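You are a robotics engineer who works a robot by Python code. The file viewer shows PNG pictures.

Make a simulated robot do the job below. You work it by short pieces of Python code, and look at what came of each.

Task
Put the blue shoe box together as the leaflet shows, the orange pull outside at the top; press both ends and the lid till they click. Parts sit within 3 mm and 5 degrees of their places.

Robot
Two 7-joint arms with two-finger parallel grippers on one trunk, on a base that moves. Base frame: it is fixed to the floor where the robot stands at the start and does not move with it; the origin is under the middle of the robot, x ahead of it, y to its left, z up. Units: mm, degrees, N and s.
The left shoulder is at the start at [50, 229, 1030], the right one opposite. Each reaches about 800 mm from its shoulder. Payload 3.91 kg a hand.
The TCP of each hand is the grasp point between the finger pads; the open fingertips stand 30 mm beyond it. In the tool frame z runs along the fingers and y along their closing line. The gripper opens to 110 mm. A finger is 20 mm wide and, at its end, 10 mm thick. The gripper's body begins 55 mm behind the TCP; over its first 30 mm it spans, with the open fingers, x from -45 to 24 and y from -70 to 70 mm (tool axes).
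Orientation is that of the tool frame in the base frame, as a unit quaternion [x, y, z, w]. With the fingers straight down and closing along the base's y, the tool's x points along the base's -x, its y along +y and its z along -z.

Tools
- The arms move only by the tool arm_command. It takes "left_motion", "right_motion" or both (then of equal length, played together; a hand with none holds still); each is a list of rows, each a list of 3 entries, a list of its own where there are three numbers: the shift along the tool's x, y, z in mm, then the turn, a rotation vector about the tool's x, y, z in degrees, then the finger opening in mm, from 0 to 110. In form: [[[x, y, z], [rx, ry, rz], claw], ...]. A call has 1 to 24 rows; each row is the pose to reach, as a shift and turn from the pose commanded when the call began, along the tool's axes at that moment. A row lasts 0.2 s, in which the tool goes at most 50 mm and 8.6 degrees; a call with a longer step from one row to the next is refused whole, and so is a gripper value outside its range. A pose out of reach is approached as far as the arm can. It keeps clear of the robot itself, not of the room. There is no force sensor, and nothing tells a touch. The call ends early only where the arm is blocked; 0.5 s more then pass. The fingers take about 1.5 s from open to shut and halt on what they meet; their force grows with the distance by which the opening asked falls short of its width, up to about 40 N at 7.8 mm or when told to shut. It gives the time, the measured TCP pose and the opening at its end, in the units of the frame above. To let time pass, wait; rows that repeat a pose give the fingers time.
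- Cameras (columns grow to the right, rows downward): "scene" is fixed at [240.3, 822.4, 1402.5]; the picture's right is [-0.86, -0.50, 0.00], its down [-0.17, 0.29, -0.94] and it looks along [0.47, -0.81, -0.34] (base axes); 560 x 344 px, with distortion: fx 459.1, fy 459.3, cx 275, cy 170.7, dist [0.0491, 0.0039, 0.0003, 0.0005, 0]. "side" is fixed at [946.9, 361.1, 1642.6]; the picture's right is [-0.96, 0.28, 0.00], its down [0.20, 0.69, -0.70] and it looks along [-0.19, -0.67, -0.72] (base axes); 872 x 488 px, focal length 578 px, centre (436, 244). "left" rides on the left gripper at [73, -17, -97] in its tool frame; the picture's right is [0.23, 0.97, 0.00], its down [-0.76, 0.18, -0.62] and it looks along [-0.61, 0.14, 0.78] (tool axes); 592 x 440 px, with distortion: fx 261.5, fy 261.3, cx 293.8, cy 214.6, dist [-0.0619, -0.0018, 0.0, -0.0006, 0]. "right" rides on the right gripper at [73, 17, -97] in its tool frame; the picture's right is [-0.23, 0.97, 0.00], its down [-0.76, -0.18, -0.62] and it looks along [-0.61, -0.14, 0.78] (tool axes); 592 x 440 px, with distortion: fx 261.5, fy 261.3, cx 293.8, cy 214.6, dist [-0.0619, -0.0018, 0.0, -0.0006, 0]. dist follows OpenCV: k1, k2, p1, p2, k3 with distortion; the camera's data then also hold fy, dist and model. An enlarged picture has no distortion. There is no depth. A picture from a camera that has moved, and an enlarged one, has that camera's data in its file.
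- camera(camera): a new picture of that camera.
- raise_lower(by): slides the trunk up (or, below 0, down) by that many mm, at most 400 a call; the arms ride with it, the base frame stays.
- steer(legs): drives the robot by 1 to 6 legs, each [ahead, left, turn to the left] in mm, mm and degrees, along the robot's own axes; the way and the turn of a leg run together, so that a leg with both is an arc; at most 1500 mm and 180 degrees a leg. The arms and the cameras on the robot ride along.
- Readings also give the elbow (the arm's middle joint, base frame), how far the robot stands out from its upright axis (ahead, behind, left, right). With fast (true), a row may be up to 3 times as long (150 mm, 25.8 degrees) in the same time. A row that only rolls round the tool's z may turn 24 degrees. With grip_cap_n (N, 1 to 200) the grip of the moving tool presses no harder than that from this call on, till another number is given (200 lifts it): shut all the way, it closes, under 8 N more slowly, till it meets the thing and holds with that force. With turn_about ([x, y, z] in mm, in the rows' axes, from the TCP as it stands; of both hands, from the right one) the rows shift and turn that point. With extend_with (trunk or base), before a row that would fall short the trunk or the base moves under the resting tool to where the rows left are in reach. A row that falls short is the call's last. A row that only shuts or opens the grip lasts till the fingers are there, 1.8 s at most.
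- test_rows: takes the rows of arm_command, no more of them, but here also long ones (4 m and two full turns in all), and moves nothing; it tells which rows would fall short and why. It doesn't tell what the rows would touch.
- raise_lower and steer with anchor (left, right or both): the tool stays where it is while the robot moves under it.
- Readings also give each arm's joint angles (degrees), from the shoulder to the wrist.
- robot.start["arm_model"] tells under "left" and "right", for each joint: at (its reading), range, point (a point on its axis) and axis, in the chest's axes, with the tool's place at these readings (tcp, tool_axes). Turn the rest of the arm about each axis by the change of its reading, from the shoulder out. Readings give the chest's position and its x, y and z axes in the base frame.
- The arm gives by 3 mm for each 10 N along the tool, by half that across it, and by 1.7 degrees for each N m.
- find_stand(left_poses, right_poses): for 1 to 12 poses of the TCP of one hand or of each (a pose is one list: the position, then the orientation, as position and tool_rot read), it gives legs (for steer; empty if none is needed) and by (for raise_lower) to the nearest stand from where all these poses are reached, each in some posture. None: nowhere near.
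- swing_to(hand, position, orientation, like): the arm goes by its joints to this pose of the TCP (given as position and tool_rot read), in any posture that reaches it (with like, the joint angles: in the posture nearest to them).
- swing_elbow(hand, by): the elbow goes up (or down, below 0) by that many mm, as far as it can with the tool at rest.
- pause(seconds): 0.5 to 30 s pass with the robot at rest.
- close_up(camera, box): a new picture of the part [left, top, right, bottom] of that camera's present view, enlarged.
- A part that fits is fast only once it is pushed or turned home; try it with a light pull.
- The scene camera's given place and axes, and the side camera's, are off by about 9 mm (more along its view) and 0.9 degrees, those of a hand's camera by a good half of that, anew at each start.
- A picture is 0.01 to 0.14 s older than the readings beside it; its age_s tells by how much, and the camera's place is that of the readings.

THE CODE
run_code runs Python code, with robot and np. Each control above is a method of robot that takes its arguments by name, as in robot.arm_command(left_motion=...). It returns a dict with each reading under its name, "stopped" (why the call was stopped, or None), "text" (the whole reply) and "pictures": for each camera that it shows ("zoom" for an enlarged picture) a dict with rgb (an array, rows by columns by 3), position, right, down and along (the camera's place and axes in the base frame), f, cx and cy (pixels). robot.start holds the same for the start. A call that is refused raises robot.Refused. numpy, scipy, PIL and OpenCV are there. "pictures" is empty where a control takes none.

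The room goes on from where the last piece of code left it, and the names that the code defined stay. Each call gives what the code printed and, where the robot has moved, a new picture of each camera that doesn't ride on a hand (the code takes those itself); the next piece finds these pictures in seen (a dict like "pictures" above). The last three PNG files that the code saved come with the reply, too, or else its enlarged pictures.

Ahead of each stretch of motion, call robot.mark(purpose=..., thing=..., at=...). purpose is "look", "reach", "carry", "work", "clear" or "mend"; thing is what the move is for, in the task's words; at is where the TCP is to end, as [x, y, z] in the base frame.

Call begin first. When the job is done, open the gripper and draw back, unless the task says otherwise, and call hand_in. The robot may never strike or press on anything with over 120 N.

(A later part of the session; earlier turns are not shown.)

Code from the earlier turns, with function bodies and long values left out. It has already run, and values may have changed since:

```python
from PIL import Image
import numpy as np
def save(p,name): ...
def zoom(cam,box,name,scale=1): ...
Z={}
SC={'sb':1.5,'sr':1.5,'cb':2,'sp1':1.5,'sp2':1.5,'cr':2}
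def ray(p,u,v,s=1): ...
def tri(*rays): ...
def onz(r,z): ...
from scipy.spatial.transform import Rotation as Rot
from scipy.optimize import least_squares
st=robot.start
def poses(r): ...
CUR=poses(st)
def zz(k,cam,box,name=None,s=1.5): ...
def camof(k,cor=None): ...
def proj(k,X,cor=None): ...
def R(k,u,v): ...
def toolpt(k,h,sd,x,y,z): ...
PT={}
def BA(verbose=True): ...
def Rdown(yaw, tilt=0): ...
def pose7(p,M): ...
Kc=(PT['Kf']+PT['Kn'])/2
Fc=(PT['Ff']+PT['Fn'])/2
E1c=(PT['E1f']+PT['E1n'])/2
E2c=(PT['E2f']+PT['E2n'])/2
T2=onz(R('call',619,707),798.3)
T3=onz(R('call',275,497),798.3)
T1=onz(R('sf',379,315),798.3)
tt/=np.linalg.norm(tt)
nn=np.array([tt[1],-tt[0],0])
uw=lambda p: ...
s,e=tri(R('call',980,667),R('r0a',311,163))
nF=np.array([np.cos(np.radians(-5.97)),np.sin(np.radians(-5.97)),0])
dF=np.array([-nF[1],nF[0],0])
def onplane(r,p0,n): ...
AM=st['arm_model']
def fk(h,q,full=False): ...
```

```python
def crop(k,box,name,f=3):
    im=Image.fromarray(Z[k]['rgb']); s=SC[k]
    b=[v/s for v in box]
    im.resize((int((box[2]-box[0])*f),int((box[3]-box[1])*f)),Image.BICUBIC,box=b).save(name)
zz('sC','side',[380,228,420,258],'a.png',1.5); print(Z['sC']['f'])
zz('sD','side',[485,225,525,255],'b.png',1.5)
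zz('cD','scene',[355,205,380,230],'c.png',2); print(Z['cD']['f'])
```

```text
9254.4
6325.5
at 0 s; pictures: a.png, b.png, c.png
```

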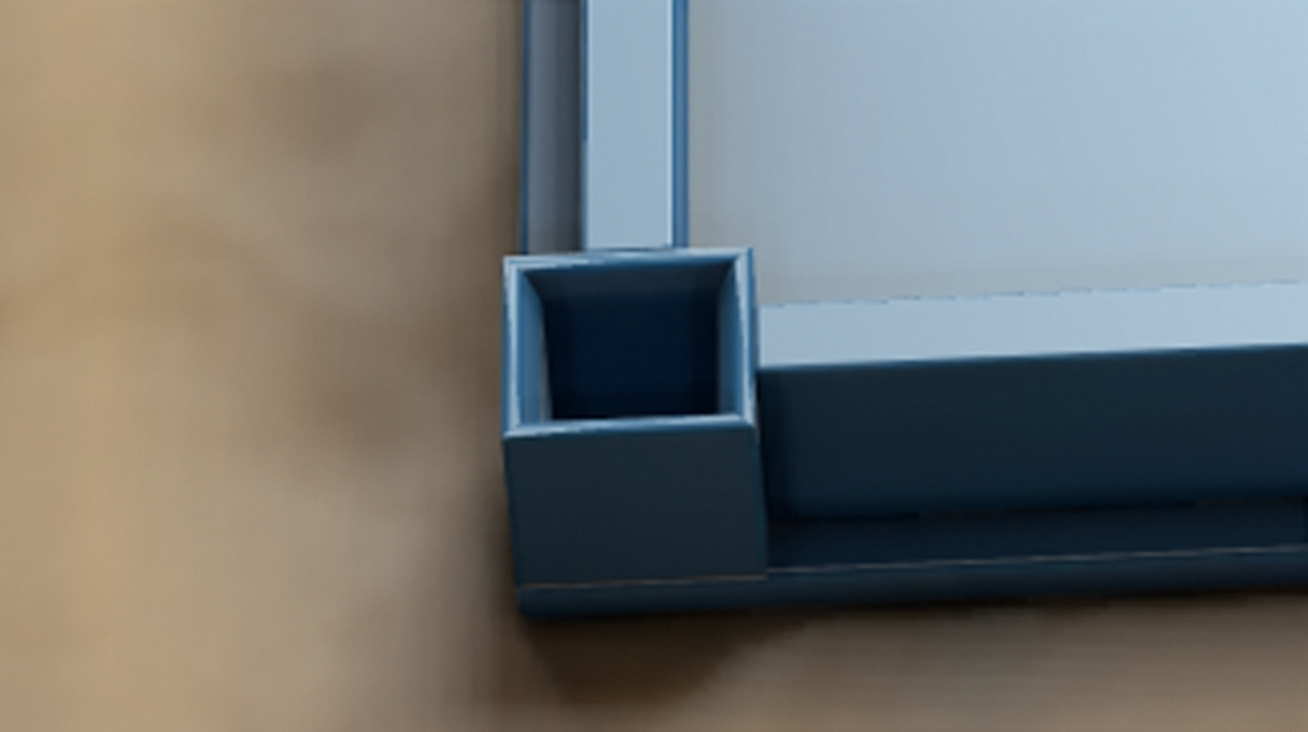

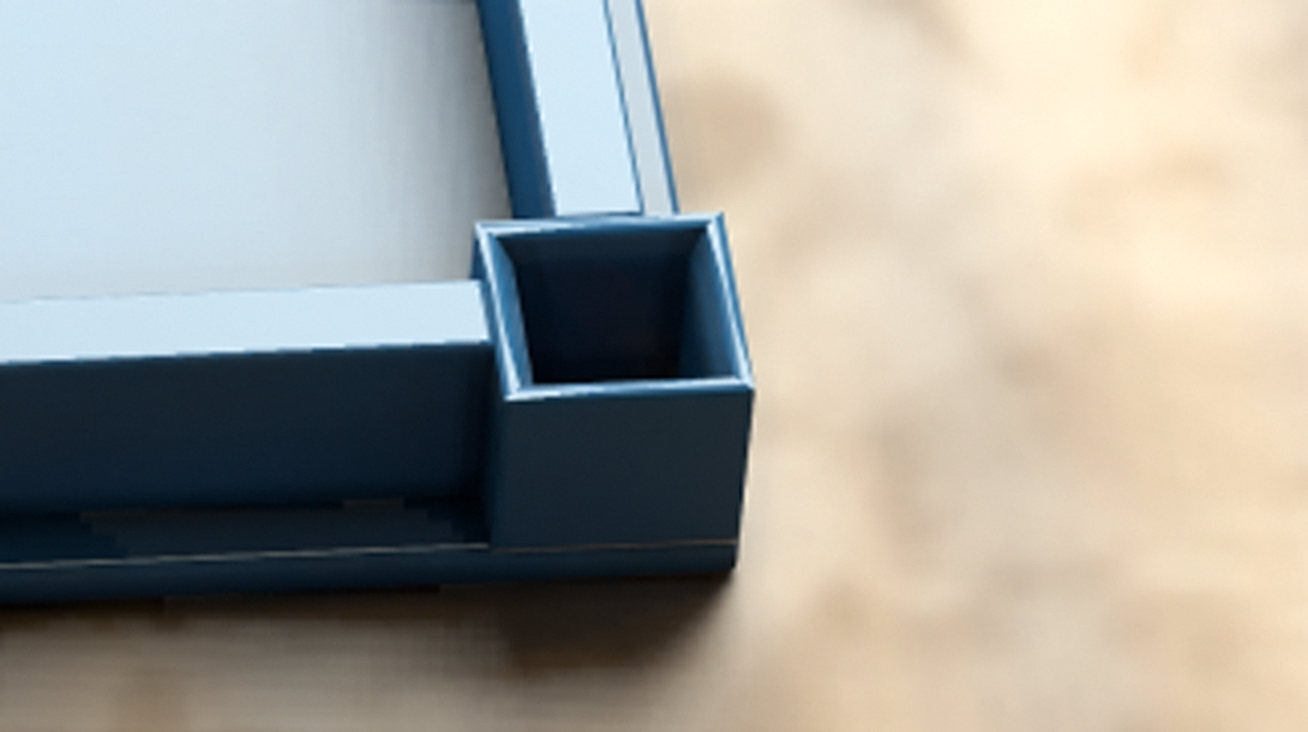

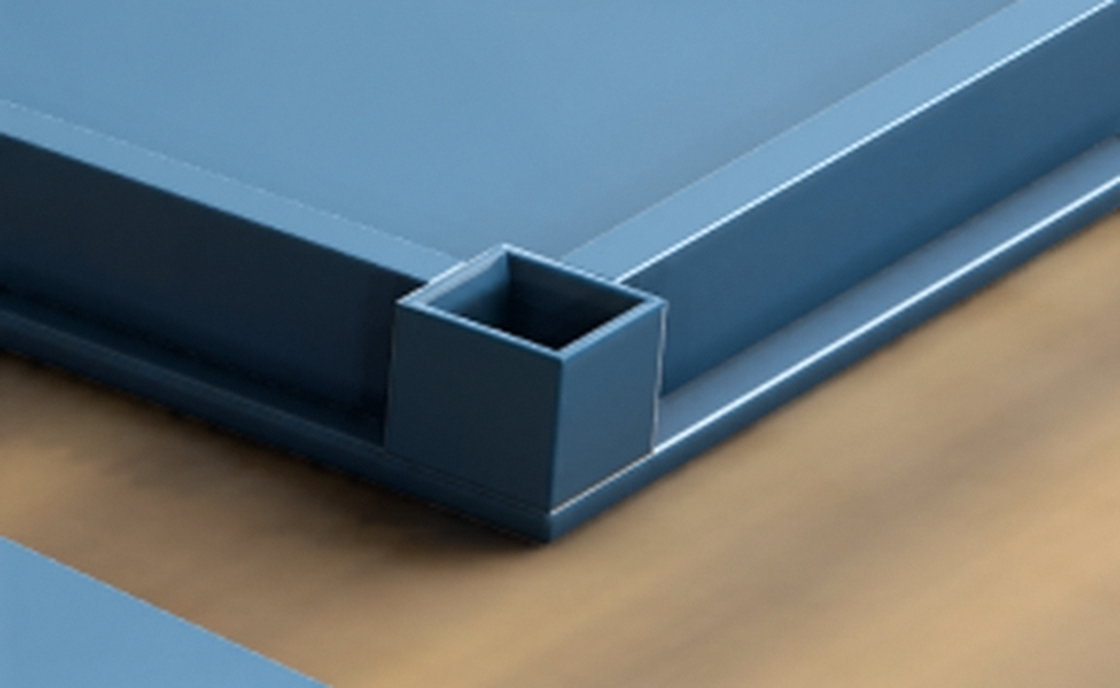

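```python
D_=lambda a,b:round(float(np.linalg.norm(a-b)),2)
z=820.1
c=[onz(R('sC',*p),z) for p in [(503,258),(753,248),(756,427),(503,439)]]; print('outer',[D_(c[i],c[(i+1)%4]) for i in range(4)],np.mean(c,0))
c=[onz(R('sC',*p),z) for p in [(520,271),(736,261),(738,413),(521,423)]]; print('mouth',[D_(c[i],c[(i+1)%4]) for i in range(4)],np.mean(c,0))
print('throat',D_(onz(R('sC',543,300),z-4),onz(R('sC',718,291),z-4)))
c=[onz(R('sD',*p),z) for p in [(474,222),(722,213),(754,390),(508,402)]]; print('outer',[D_(c[i],c[(i+1)%4]) for i in range(4)],np.mean(c,0))
print('post foot w',D_(onz(R('sp1',493,654),806),onz(R('sp1',571,640),806)), 'post top w',D_(onz(R('sp1',346,258),941),onz(R('sp1',436,247),941)))
print('post depth',D_(onz(R('sp1',346,236),944.5),onz(R('sp1',345,184),944.5)),'cheek gap',D_(onz(R('sp1',388,228),944.5),onz(R('sp1',387,184),944.5)),'web',D_(onz(R('sp1',380,202),944.5),onz(R('sp1',399,200),944.5)))
print('panel bar',D_(onz(R('sp1',374,105),944.5),onz(R('sp1',398,103),944.5)),'front bar',D_(onz(R('sp2',133,109),925.8),onz(R('sp2',152,107),925.8)))
# vertical positions on E2's near post face
pn=PT['E2n']+dF*7
for nm,uv in [('top',(390,229)),('chamfer',(391,252)),('seam',(515,604)),('bottom',(532,647))]: print(nm,onplane(R('sp1',*uv),pn,dF)[2])
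pn=PT['E1n']-nF*7
for nm,uv in [('groove bottom',(452,588)),('seam',(440,594)),('foot',(452,629))]: print(nm,onplane(R('cr',*uv),pn,nF)[2])
pn=PT['E1n']-nF*2
for nm,uv in [('bar top',(600,204)),('bar low',(600,229)),('low bar top',(620,469)),('low bar bottom',(620,492)),('block top',(520,497))]: print(nm,onplane(R('cr',*uv),pn-(nF*8 if 'block' in nm else 0),nF)[2])
print('socket heights',[onplane(R('sC',*uv),PT['C']+np.array([.233,.972,0])*10.2,np.array([.233,.972,0]))[2] for uv in [(630,433),(640,581),(640,612)]])
print('rim top',onplane(R('sC',900,362),PT['C']+np.array([.233,.972,0])*3.5,np.array([.233,.972,0]))[2])
```

```text
outer [20.68, 20.51, 20.67, 20.72] [ 817.1 -426.8  820.1]
mouth [17.85, 17.42, 17.74, 17.41] [ 817.  -426.8  820.1]
throat 14.5
outer [20.62, 20.49, 20.24, 20.84] [ 616.1 -378.6  820.1]
post foot w 13.78 post top w 14.12
post depth 9.52 cheek gap 8.06 web 2.99
panel bar 3.84 front bar 3.63
top 950.7078541073537
chamfer 944.0799089605175
seam 825.3112162366393
bottom 808.8893974693536
groove bottom 823.5437259169308
seam 823.6900706289521
foot 807.3345314559667
bar top 943.2879568950575
bar low 933.4574065014493
low bar top 832.3623075036214
low bar bottom 822.7668334043107
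block top 847.6099390314583
socket heights [np.float64(819.79685790147), np.float64(802.0933005117344), np.float64(798.345570882153)]
rim top 819.8413450646336
at 0 s; pictures: none, as the robot has not moved
```

```python
xy=lambda u,w,z=0:nn*u+tt*w+np.array([0,0,z])
import time
for u,w in [(1150,-140),(1165,-140),(1175,-140),(1185,-200),(1150,85),(1165,100),(1170,166)]:
    r=robot.find_stand(left_poses=[pose7(xy(u,w,930),Rdown(-96))])
    L=r['legs']; print(u,w,L,r['by'], None if not L else uw(np.array([L[0][0],L[0][1],0])))
def ik(h,P,M,chest,head,q0,wt=0.02,elbow_up=0):
    Rc=Rot.from_euler('z',head,degrees=True).as_matrix()
    Pl=Rc.T@(np.asarray(P)-chest); Ml=Rc.T@M
    rg=np.array(AM[h]['range'])
    def f(q):
        p,m=fk(h,q)
        return np.r_[p-Pl,Rot.from_matrix(m@Ml.T).as_rotvec()*300,(q-q0)*wt]
    s=least_squares(f,np.clip(q0,rg[:,0]+.01,rg[:,1]-.01),bounds=(rg[:,0],rg[:,1]))
    return s.x,np.linalg.norm(s.fun[:6]),Rc@fk(h,s.x,True)[2][3]+chest
chest=xy(335,10,1140); head=-92
Bc=(PT['A']+PT['B']+PT['C']+PT['D'])/4
q=np.array(AM['left']['at'])
seq=[('start',chest+Rot.from_euler('z',head,degrees=True).apply([448,-56,101]),88)]
seq+=[('via1',xy(650,-350,1100),140),('via2',xy(850,-150,1030),210),('E1',E1c+[0,0,-15],264),('E1up',E1c+[0,0,50],264),('via',xy(850,-250,1000),305),('far',(PT['A']+PT['B'])/2+[0,0,105],346.6),('via',xy(850,-250,1000),305),('E2',E2c+[0,0,-15],264),('near',(PT['C']+PT['D'])/2+[0,0,105],346.6),('via',xy(900,-50,1000),305),('K',Kc+[0,0,-10],264),('Kup',Kc+[0,0,120],264),('back',(PT['A']+PT['C'])/2+[0,0,240],256.4),('back',(PT['A']+PT['C'])/2+[0,0,110],256.4),('F',Fc,264),('front',(PT['B']+PT['D'])/2+[0,0,240],256.4),('front',(PT['B']+PT['D'])/2+[0,0,120],256.4)]
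for n,p,y in seq:
    q,e,el=ik('left',p,Rdown(y),chest,head,q); print(n,q,round(e,1),uw(el))
```

```text
1150 -140 None None None
1165 -140 None None None
1175 -140 None None None
1185 -200 None None None
1150 85 None None None
1165 100 None None None
1170 166 None None None
start [ 120.3   -6.   -77.8   50.1  -70.6  115.  -116.2] 0.0 [ 575.6 -256.4 1298.3]
via1 [109.7  51.9 -87.  106.  -72.8 104.2 -71.4] 0.0 [ 837.7 -128.8 1210.9]
via2 [106.7 105.1 -87.2 121.5 -83.6 108.4 -40.7] 0.0 [ 853.8  134.7 1123.3]
E1 [104.2 136.  -95.5 104.7 -98.7  96.8 -35.4] 0.0 [ 749.8  258.2 1086.9]
E1up [101.6 133.7 -83.6 104.2 -94.3 106.3 -34.6] 0.0 [ 759.1  253.9 1101.9]
via [ 97.   87.6 -87.9 109.1 -86.7  98.5  58.8] 0.0 [ 878.    46.  1144.8]
far [ 87.6  30.8 -90.4  40.9 -90.1  87.4  88.7] 0.0 [ 767.6 -228.1 1128.6]
via [ 93.7  87.6 -84.6 109.1 -86.8  98.6  58.8] 0.0 [ 878.1   45.8 1144.1]
E2 [ 92.6 127.2 -94.1  87.5 -91.5  88.  -43.7] 0.0 [ 785.   234.4 1130.7]
near [ 91.3  93.9 -96.4 125.  -93.   85.9 109.9] 0.0 [ 872.4   79.3 1137.8]
via [ 95.4 124.7 -82.6 120.  -86.7 101.8  32.4] 0.0 [ 794.5  224.6 1127.6]
K [  96.6  100.1 -104.6   31.6  -83.6   84.8  -72.7] 0.1 [ 863.2  111.6 1131. ]
Kup [ 119.7   91.8  -64.1   24.7 -143.3  109.3  -81.1] 0.1 [ 873.1   75.3 1151.7]
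back [ 87.4  62.1 -64.4  72.9 -98.4 111.8  -2.7] 0.0 [ 863.7  -88.6 1141.4]
back [ 72.6  65.3 -68.4  76.8 -98.3  93.8  -1.7] 0.0 [ 867.6  -68.1 1103.1]
F [ 84.1 116.6 -93.8  66.  -83.9  82.8 -55. ] 0.0 [ 822.6  190.6 1151.1]
front [106.   55.2 -90.8 101.7 -78.4 100.2  35.8] 0.0 [ 847.2 -117.8 1193.1]
front [ 94.2  57.  -97.2 105.4 -88.7  85.9  36.6] 0.0 [ 852.9 -115.8 1151.2]
at 0 s; pictures: scene, side
```

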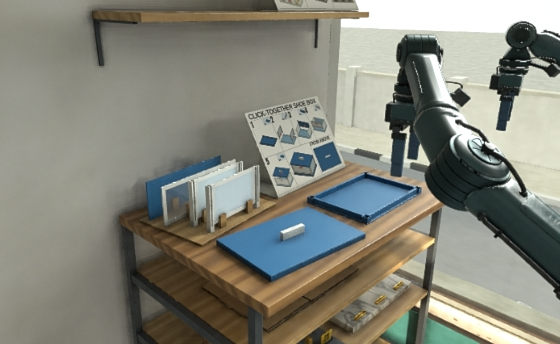

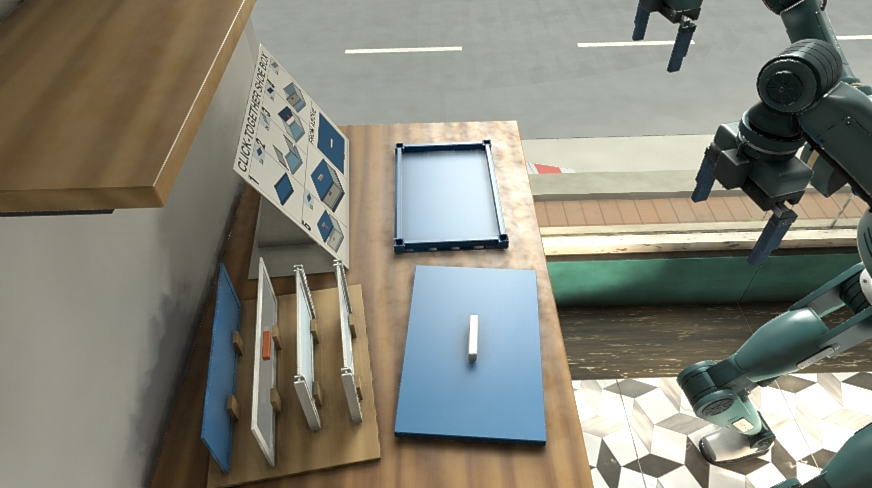

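```python
def rows_to(P0,M0,targets):
    out=[]
    for P,M,g in targets:
        out.append([[float(v) for v in M0.T@(np.asarray(P)-P0)],[float(v) for v in np.degrees(Rot.from_matrix(M0.T@M).as_rotvec())],float(g)])
    return out
P0,M0,_=CUR['left']
sh=np.array([50,229,1030.])
for d in (570,585,595,602,608,615):
    tg=[(np.array([450,229,850]),Rdown(260),110),(np.array([50+300,229+300,840]),Rdown(330),110),(np.array([50+d*np.cos(np.radians(86)),229+d*np.sin(np.radians(86)),840]),Rdown(356),110)]
    r=robot.test_rows(left_motion=rows_to(P0,M0,tg)); print(d,r['text'])
```

```text
570 every row is in reach
585 every row is in reach
595 every row is in reach
602 every row is in reach
608 every row is in reach
615 every row is in reach
at 0 s; pictures: scene, side
```

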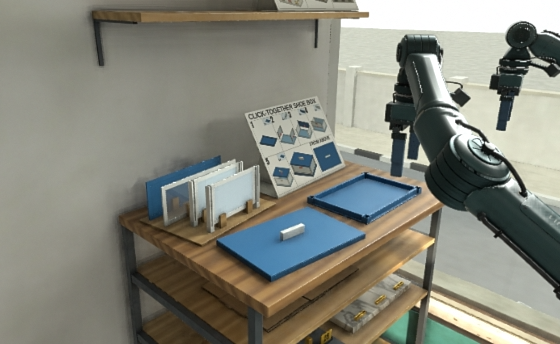

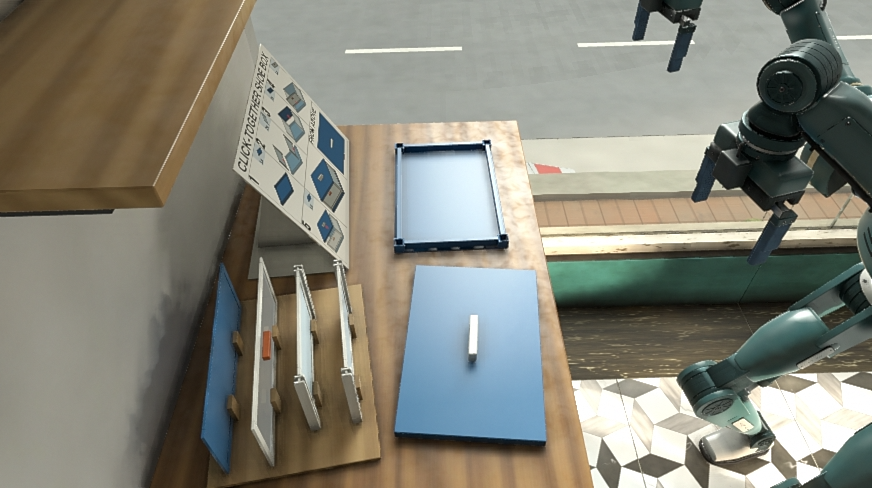

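```python
zz('sB0','side',[385,125,515,198]); zz('sB1','side',[385,200,520,275])
zz('cB0','scene',[345,160,438,217]); zz('cB1','scene',[295,180,388,237])
def upd(r):
    global CUR,LAST
    CUR=poses(r); LAST=r
    return r
def show(r):
    print('stopped:',r['stopped']); 
    for k in ['left_position','left_tool_rot','left_finger_gap','left_joint angles','left_elbow','robot x, y, heading','chest position','stands out']: print(' ',k,r[k])
goal=xy(325,10); th=np.radians(-92)
V=np.array([[np.sin(th),-(1-np.cos(th))],[1-np.cos(th),np.sin(th)]])/th
ab=np.linalg.solve(V,goal[:2]); print(goal,ab)
robot.mark(purpose='reach',thing='first end panel',at=[float(v) for v in E1c])
r=upd(robot.steer(legs=[[float(ab[0]),float(ab[1]),-92.]])); print(r['text'])
print(uw(np.array(r['chest position'])))
```

```text
[317.1 -71.9   0. ] [303.6 198.9]
time_s: 4.3
left_position: [249.2, -518.2, 1130.5]
left_tool_rot: [0.719, 0.695, 0.001, 0.0]
left_finger_gap: 109.8
left_joint angles: [120.0, -6.1, -77.3, 50.2, -71.1, 115.2, -116.1]
left_elbow: [487.2, -390.3, 1190.3]
right_position: [-157.9, -365.6, 1144.0]
right_tool_rot: [0.719, 0.695, 0.0, -0.001]
right_finger_gap: 110.3
right_joint angles: [8.5, 121.1, 18.2, 87.7, 123.2, -115.2, 8.1]
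right_elbow: [-171.7, -96.8, 1196.1]
trunk travel left (down, up): [-250.0, 253.0]
robot x, y, heading: [320.2, -73.7, -92.1]
stands out: [493.0, 295.0, 295.0, 556.0]
chest position: [320.8, -72.0, 1029.8]
chest axes: [[-0.0352, -0.9994, 0.0002], [0.9994, -0.0352, -0.0001], [0.0001, 0.0002, 1.0]]
cut short: leg 1
[ 328.6   10.8 1029.8]
at 4 s; pictures: scene, side, 057_zoom.png, 058_zoom.png, 059_zoom.png
```

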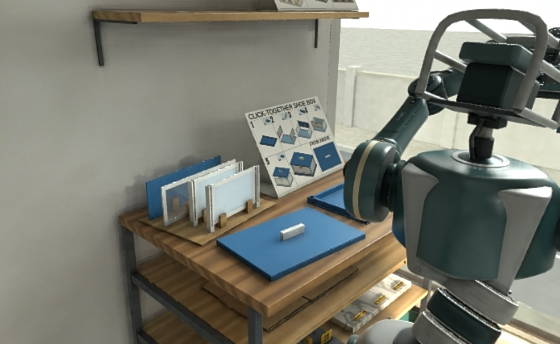

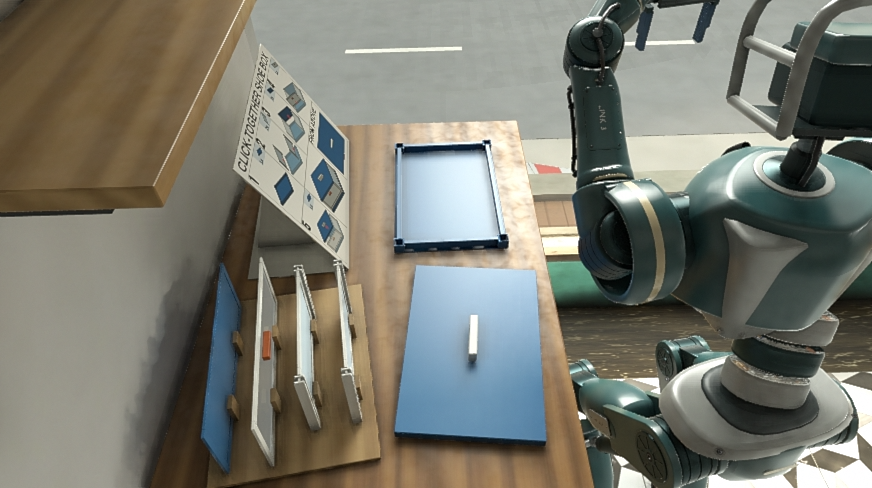

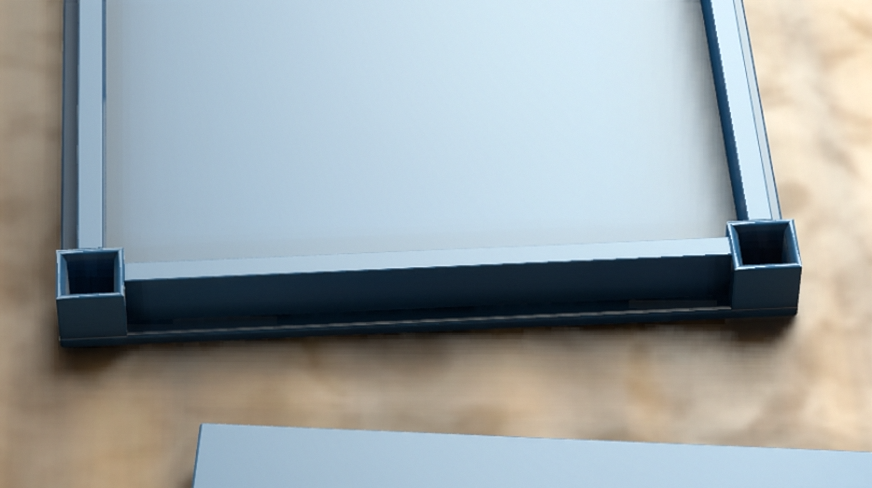

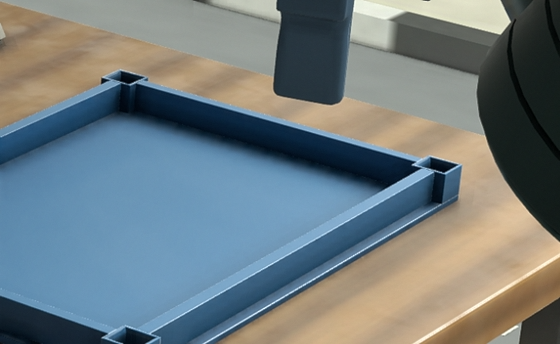

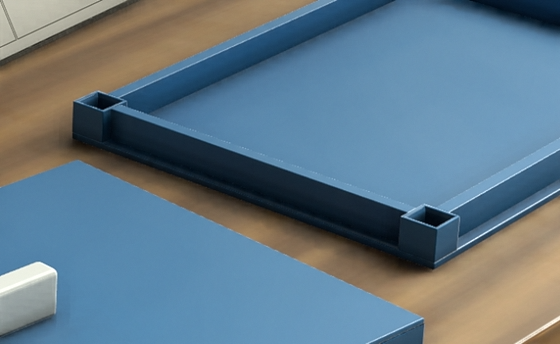

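```python
print({k:v for k,v in r.items() if k not in('pictures','text') and not k.startswith(('left','right'))})
import cv2
zz('t1','side',[385,200,520,275],'a.png',1.5)
def shift(k1,k2,box=None):
    a=cv2.cvtColor(Z[k1]['rgb'],cv2.COLOR_RGB2GRAY).astype(np.float32);b=cv2.cvtColor(Z[k2]['rgb'],cv2.COLOR_RGB2GRAY).astype(np.float32)
    if box: a=a[box[1]:box[3],box[0]:box[2]];b=b[box[1]:box[3],box[0]:box[2]]
    return cv2.phaseCorrelate(a,b,cv2.createHanningWindow(a.shape[::-1],cv2.CV_32F))
print(shift('sB1','t1'))
zz('t2','side',[530,330,750,488],'b.png',1.5)
zz('t3','scene',[330,230,560,344],'c.png',2);
```

```text
{'stopped': None, 'time_s': 4.3, 'trunk travel left (down, up)': [-250.0, 253.0], 'robot x, y, heading': [320.2, -73.7, -92.1], 'stands out': [493.0, 295.0, 295.0, 556.0], 'chest position': [320.8, -72.0, 1029.8], 'chest axes': [[-0.0352, -0.9994, 0.0002], [0.9994, -0.0352, -0.0001], [0.0001, 0.0002, 1.0]], 'cut short': 'leg 1'}
((-0.014968884434836127, 0.005527624557089439), 0.8910398937310113)
at 4 s; pictures: a.png, b.png, c.png
```

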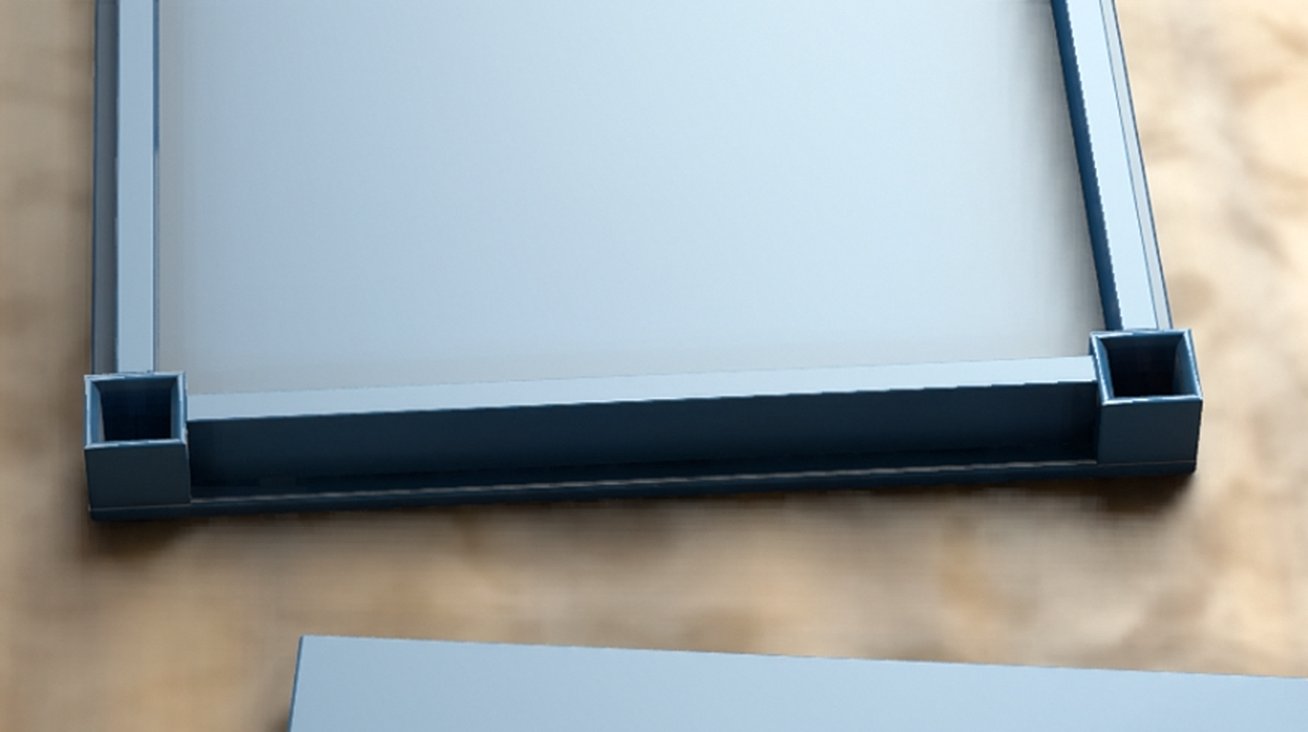

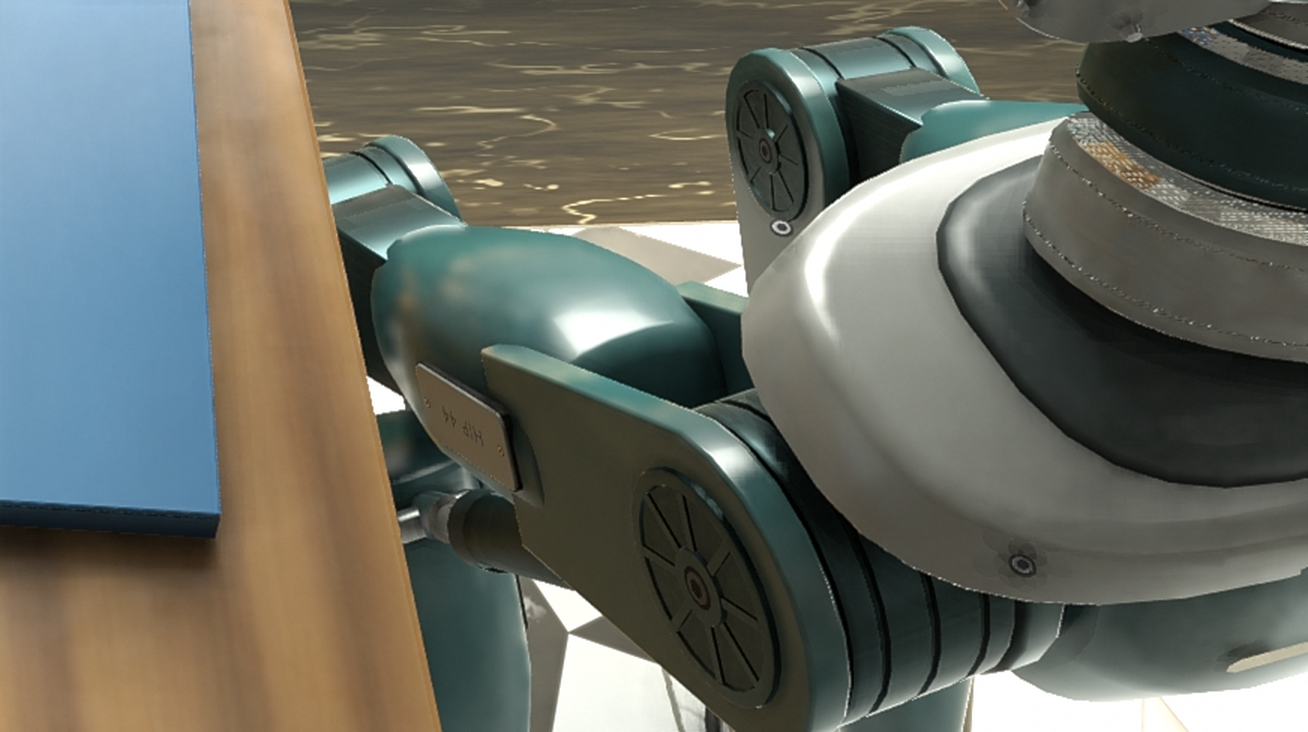

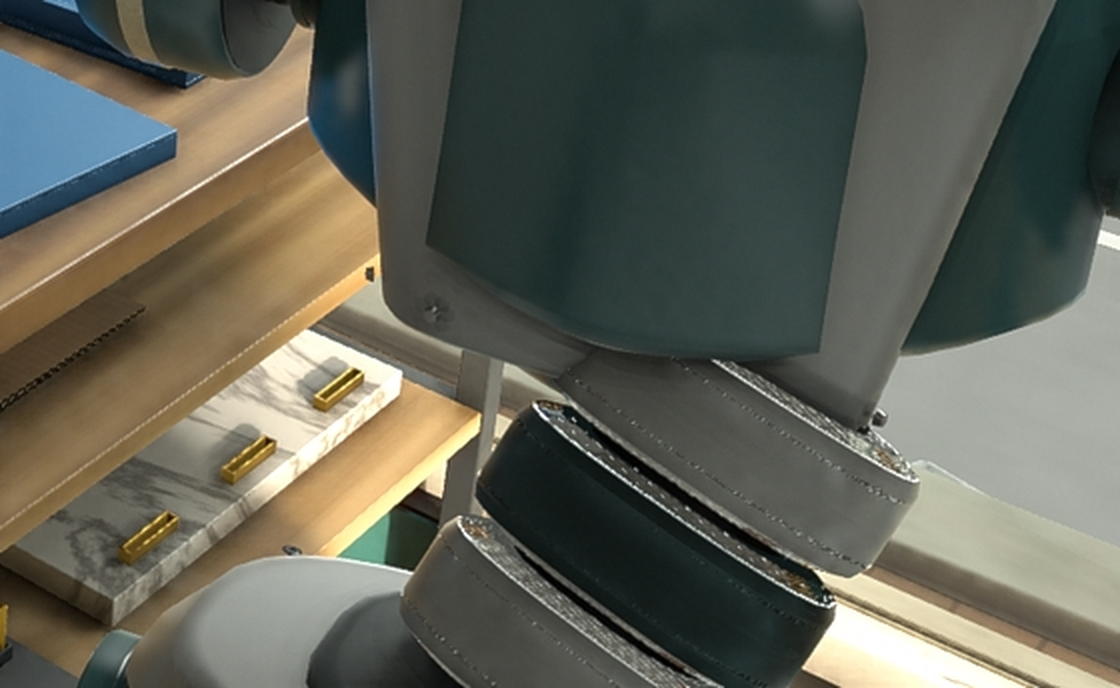

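```python
from scipy.interpolate import PchipInterpolator, CubicSpline
CMD={}
def sync(h='left'): CMD[h]=(CUR[h][0].copy(),CUR[h][1].copy(),CMD[h][2] if h in CMD else min(110,CUR[h][2]))
def yawof(M): return np.degrees(np.arctan2(M[1,0],M[0,0]))%360
def path(way,h='left',v=42,w=8.2,ramp=2,nmin=1,start=None):
    """way: list of (P,M,gap); returns smooth list of targets"""
    pts=[start or CMD[h]]+[(np.asarray(p,float),m,g) for p,m,g in way]
    M0=pts[0][1]
    # orientation as yaw + small residual, unwrapped
    Y=np.degrees(np.unwrap(np.radians([yawof(m) for _,m,_ in pts])))
    E=[Rot.from_matrix(Rdown(y).T@m).as_rotvec() for y,(_,m,_) in zip(Y,pts)]
    X=np.array([np.r_[p,y,e,g] for (p,m,g),y,e in zip(pts,Y,E)])
    eff=lambda d:np.maximum.reduce([np.linalg.norm(d[:,:3],axis=1)/v,np.hypot(d[:,3],np.degrees(np.linalg.norm(d[:,4:7],axis=1)))/w,np.full(len(d),1e-6)])
    s=np.r_[0,np.cumsum(np.maximum(eff(np.diff(X,axis=0)),.3))]
    f=PchipInterpolator(s,X); ss=np.linspace(0,s[-1],600); L=np.r_[0,np.cumsum(eff(np.diff(f(ss),axis=0)))]
    n=max(nmin,1)
    while True:
        sp=np.array([min(1,(i+1)/(ramp+1),(n-i)/(ramp+1)) for i in range(n)])
        if sp.sum()>=L[-1]: break
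        n+=1
    out=[]
    for l in np.cumsum(sp)/sp.sum()*L[-1]:
        x=f(np.interp(l,L,ss)); out.append((x[:3],Rdown(x[3])@Rot.from_rotvec(x[4:7]).as_matrix(),float(np.clip(x[7],0,110))))
    return out
def test(tg,h='left'):
    idx=list(range(len(tg))) if len(tg)<=24 else sorted(set(np.linspace(0,len(tg)-1,24).round().astype(int)))
    return robot.test_rows(**{h+'_motion':rows_to(*CMD[h][:2],[tg[i] for i in idx])})['text']
def run(tg,h='left',**kw):
    for i in range(0,len(tg),24):
        part=tg[i:i+24]
        r=upd(robot.arm_command(**{h+'_motion':rows_to(*CMD[h][:2],part)},**kw)); CMD[h]=part[-1]
        extra={k:v for k,v in r.items() if k not in st and k!='pictures'}
        if r['stopped'] or extra: print('!!',r['stopped'],extra)
        if r['stopped']: break
    P,M,g=CUR[h]; Pc,Mc,gc=CMD[h]
    print('t',r['time_s'],'pos',P,'err',P-Pc,'roterr',np.round(np.degrees(Rot.from_matrix(M@Mc.T).as_rotvec()),2).tolist(),'gap',g,'q',r[h+'_joint angles'],'chest z',r['chest position'][2])
    return r
def mark(p,t,at): robot.mark(purpose=p,thing=t,at=[round(float(v),1) for v in at])
mark('reach','first end panel',E1c+[0,0,-15])
r=upd(robot.raise_lower(by=110)); show(r); sync()
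print(yawof(CMD['left'][1]))
tg=path([(xy(640,-370,1150),Rdown(140),90),(xy(860,-130,1075),Rdown(212),60),(E1c+[0,0,65],Rdown(264),40)],w=8.4,ramp=1)
print(len(tg),test(tg))
```

```text
stopped: None
  left_position [248.9, -518.2, 1239.5]
  left_tool_rot [0.719, 0.695, 0.001, 0.0]
  left_finger_gap 109.8
  left_joint angles [120.2, -6.3, -77.2, 49.8, -71.1, 115.4, -116.2]
  left_elbow [484.7, -390.1, 1296.4]
  robot x, y, heading [320.2, -73.8, -92.1]
  chest position [321.0, -72.2, 1136.9]
  stands out [494.0, 295.0, 295.0, 556.0]
88.05526704889942
23 left hand would fall short: row 14, 15, 16, 17, 18, 19, 20, 21, 22, 23 (row 14: joint 6 at its end (1 is at the shoulder); short by 5.0 mm and 1.0 degrees; another posture of the arm reaches the last pose; with extend_with the robot looks for a place from which the rows are in reach)
at 6 s; pictures: scene, side
```

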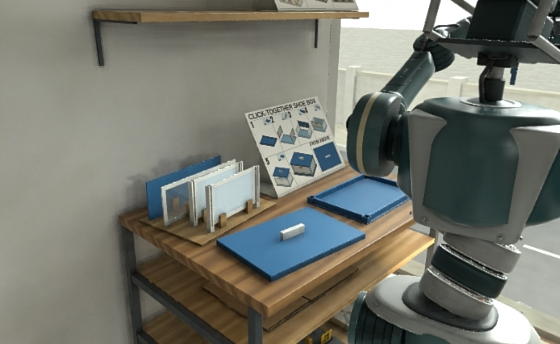

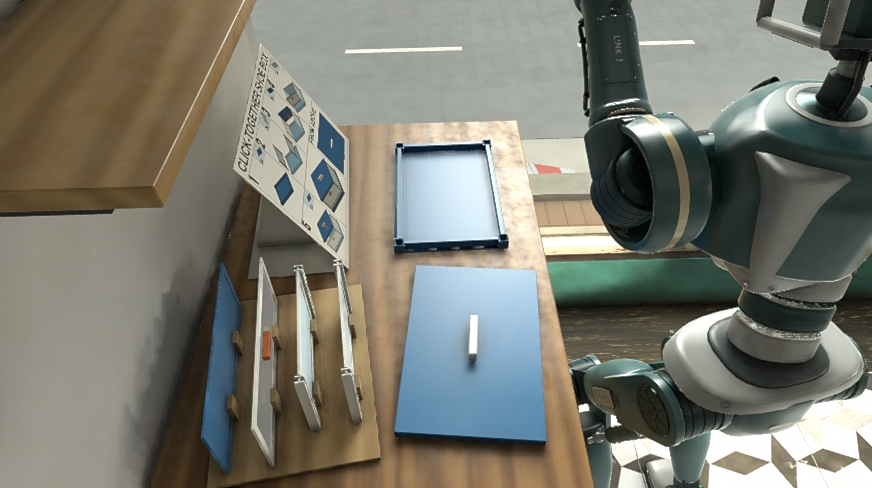

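```python
for a,b,c in [((640,-380,1090),(860,-170,1020),55),((680,-430,1080),(880,-200,1010),50),((620,-380,1050),(860,-170,1000),50)]:
    tg=path([(xy(*a),Rdown(145),90),(xy(*b),Rdown(212),60),(E1c+[0,0,c],Rdown(264),40)],w=8.4,ramp=1)
    print(len(tg),test(tg))
```

```text
23 every row is in reach
24 every row is in reach
23 every row is in reach
at 6 s; pictures: scene, side
```

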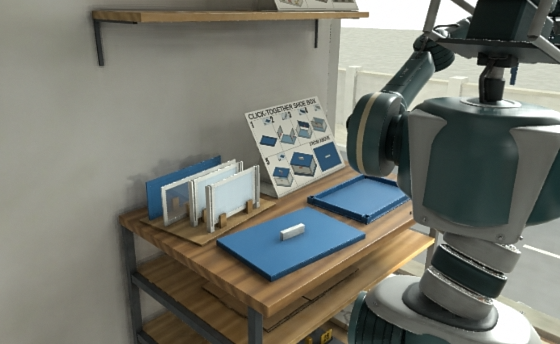

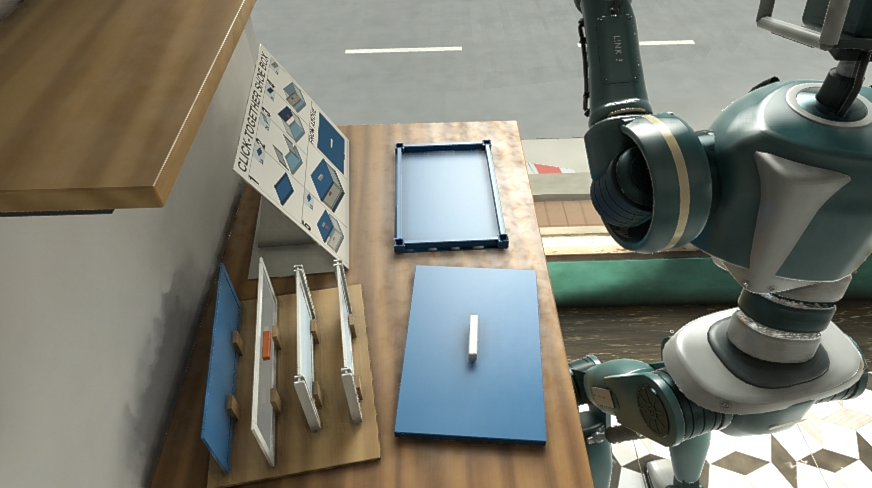

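```python
tg=path([(xy(640,-380,1090),Rdown(145),90),(xy(860,-170,1020),Rdown(212),60),(E1c+[0,0,55],Rdown(264),40)],w=8.4,ramp=1)
print([ (uw(t[0]).round(),round(yawof(t[1]))) for t in tg[8:12]])
run(tg[:10])
zz('l1','left',[0,0,592,440],'a.png',2)
zz('l1a','left',[100,20,330,200]); zz('l1b','left',[100,150,330,320]); zz('l1c','left',[300,20,530,200]); zz('l1d','left',[300,150,530,320])
zz('s1f','side',[450,0,680,200]); 
run(tg[10:])
zz('l2','left',[0,0,592,440],'b.png',2)
zz('s2f','side',[270,220,420,340],'c.png',1.5);
```

```text
[(array([ 670., -369., 1079.]), 152), (array([ 701., -350., 1068.]), 161), (array([ 731., -327., 1058.]), 169), (array([ 758., -299., 1048.]), 177)]
!! None {"left joints allow a turn about the tool's z of": [110.0, -240.0]}
t 8.8 pos [ 591.7 -515.4 1068.3] err [ 0.7 -0.2  0.3] roterr [-0.09, 0.13, -0.04] gap 82.9 q [119.8, 58.5, -106.4, 104.7, -72.9, 95.0, -62.7] chest z 1140.7
!! None {"left joints allow a turn about the tool's z of": [130.0, -210.0]}
t 11.8 pos [ 954.6 -188.7 1000. ] err [ 0.7 -0.2  0.5] roterr [-0.17, -0.15, -0.0] gap 39.9 q [88.2, 133.9, -80.6, 102.5, -87.0, 97.6, -35.1] chest z 1140.6
at 12 s; pictures: scene, side, a.png, b.png, c.png
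```

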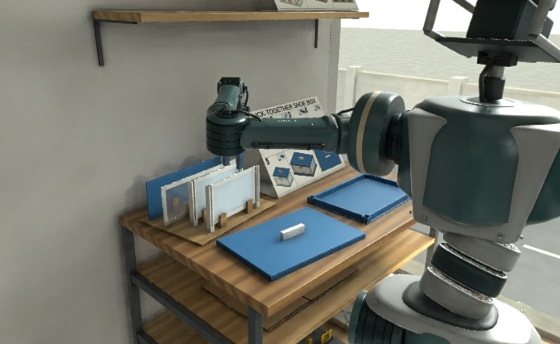

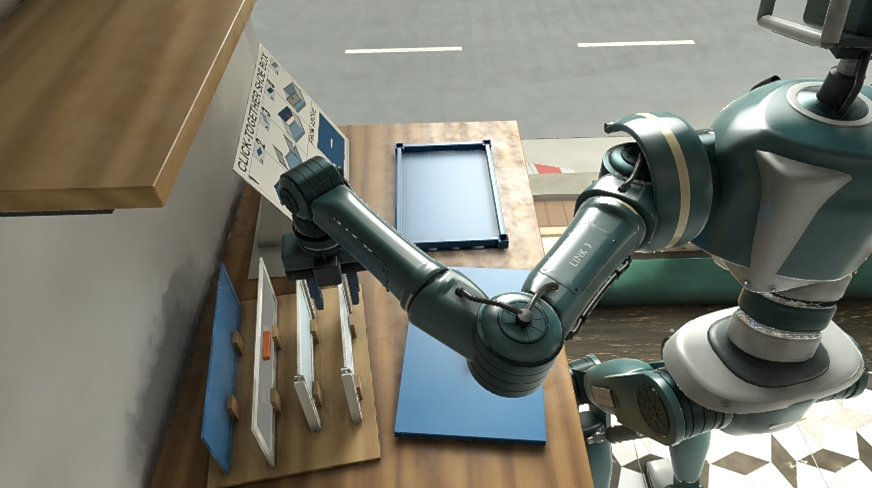

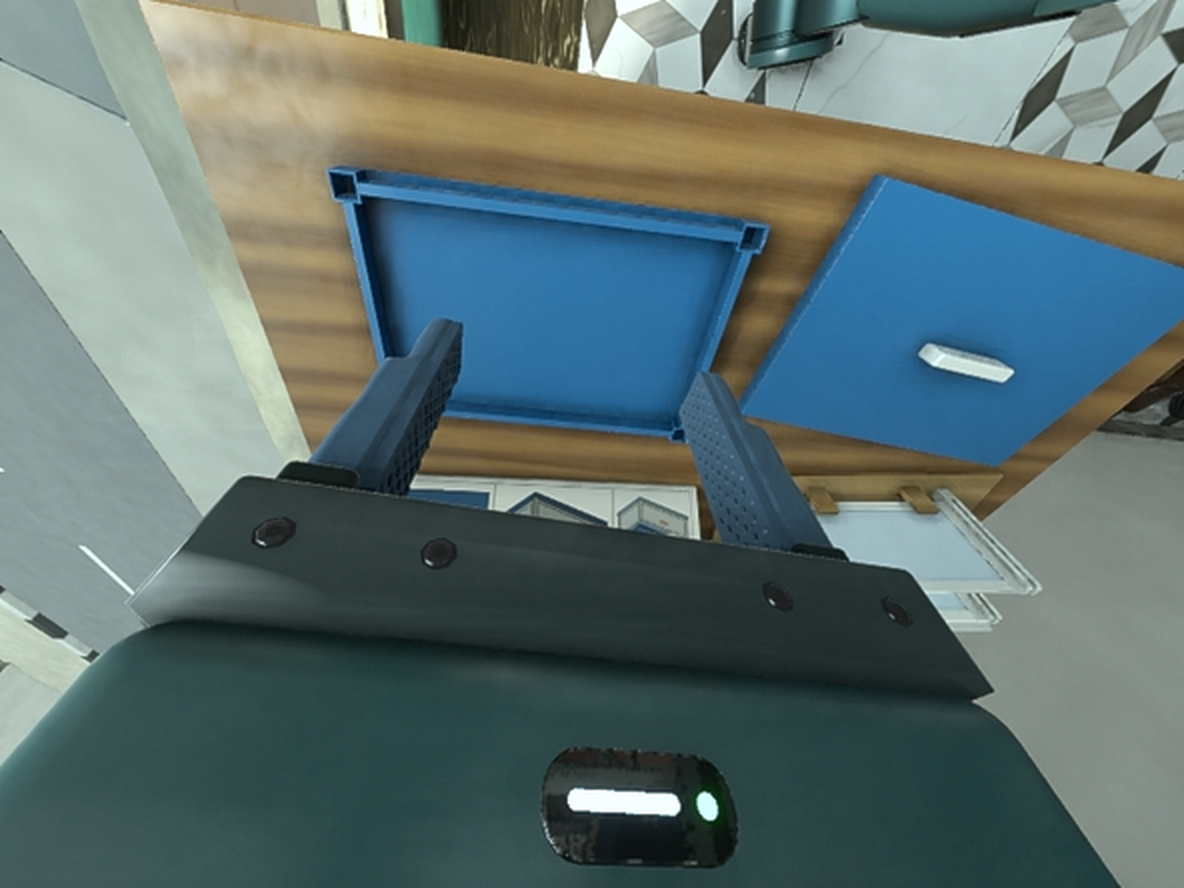

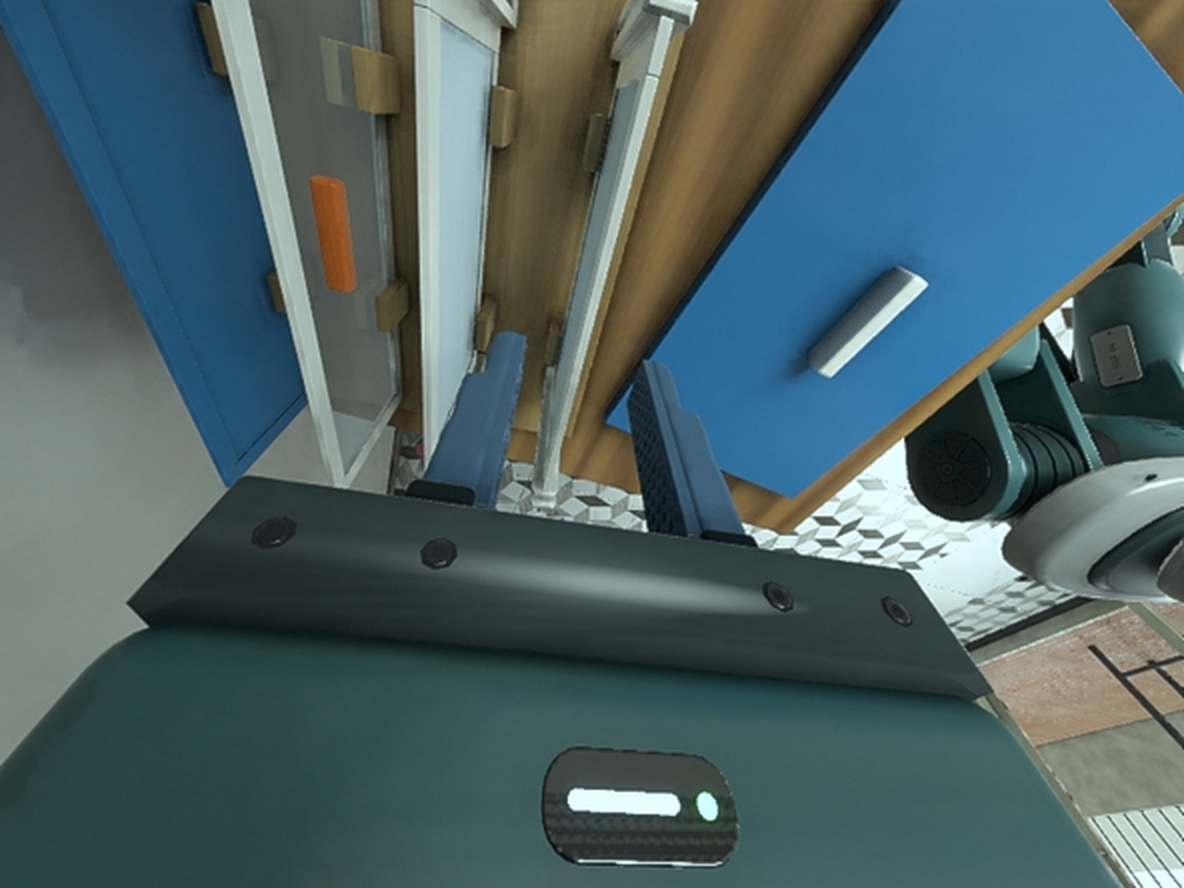

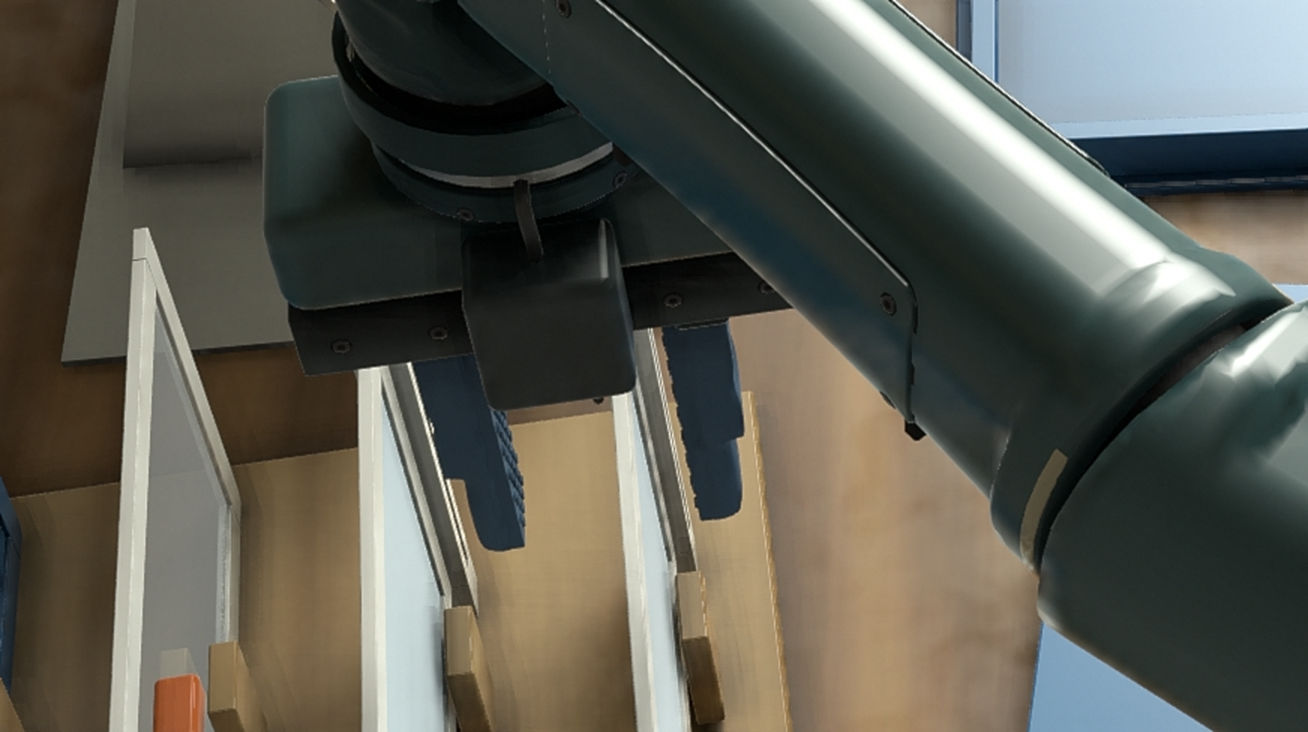

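```python
from PIL import ImageDraw
def montage(items,name,half=40,f=4,cols=4):
    # items: (pic,label,(u,v)); tiles centred on (u,v) with ticks every 10 px of the scaled picture
    T=int(2*half*f); rows=(len(items)+cols-1)//cols
    W=Image.new('RGB',(T*cols,T*rows))
    for i,(k,lab,uv) in enumerate(items):
        s=SC[k]; u,v=np.round(uv).astype(int); im=Image.fromarray(Z[k]['rgb'])
        t=im.transform((T,T),Image.EXTENT,[(u+.5-half)/s,(v+.5-half)/s,(u+.5+half)/s,(v+.5+half)/s],Image.BICUBIC)
        d=ImageDraw.Draw(t); c=T/2
        d.line([c-5,c,c+5,c],fill='red');d.line([c,c-5,c,c+5],fill='red'); d.rectangle([0,0,T-1,T-1],outline='yellow')
        d.text((4,4),f'{k} {lab} ({u},{v})',fill='yellow')
        W.paste(t,((i%cols)*T,(i//cols)*T))
    W.save(name); MONT[name]=(items,half,f,cols)
MONT={}
def mp(name,x,y):
    items,half,f,cols=MONT[name]; T=int(2*half*f); i=int(y//T)*cols+int(x//T); k,lab,uv=items[i]
    u,v=np.round(uv); return (k,float(u+((x%T)-T/2)/f),float(v+((y%T)-T/2)/f))
def best(keys,X):
    for k in keys:
        uv=proj(k,X); h,w=Z[k]['rgb'].shape[:2]
        if 5<uv[0]<w*SC[k]-5 and 5<uv[1]<h*SC[k]-5: return k,uv
    return None
zz('l2a','left',[200,0,400,150]);zz('l2b','left',[200,130,400,280]);zz('l2c','left',[360,100,520,270]);zz('l2d','left',[90,130,250,260])
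zz('c2f','scene',[185,135,278,192])
items=[]
for n in ['B','D','C','L1','L2','L3','E1n']:
    b=best(['l1a','l1b','l1c','l1d','l1'],PT[n]); items.append((b[0],n,b[1]))
for n in ['L3','L4','E1n','Fn','Kn']:
    b=best(['l2a','l2b','l2c','l2d','l2'],PT[n]); items.append((b[0],n,b[1]))
montage(items,'a.png',40,4)
def sv(k,name,s=None):
    im=Image.fromarray(Z[k]['rgb']); s=s or SC[k]; im.resize((int(im.width*s),int(im.height*s)),Image.LANCZOS).save(name)
sv('c2f','b.png'); sv('l2b','c.png')
```

```text
at 12 s; pictures: a.png, b.png, c.png
```

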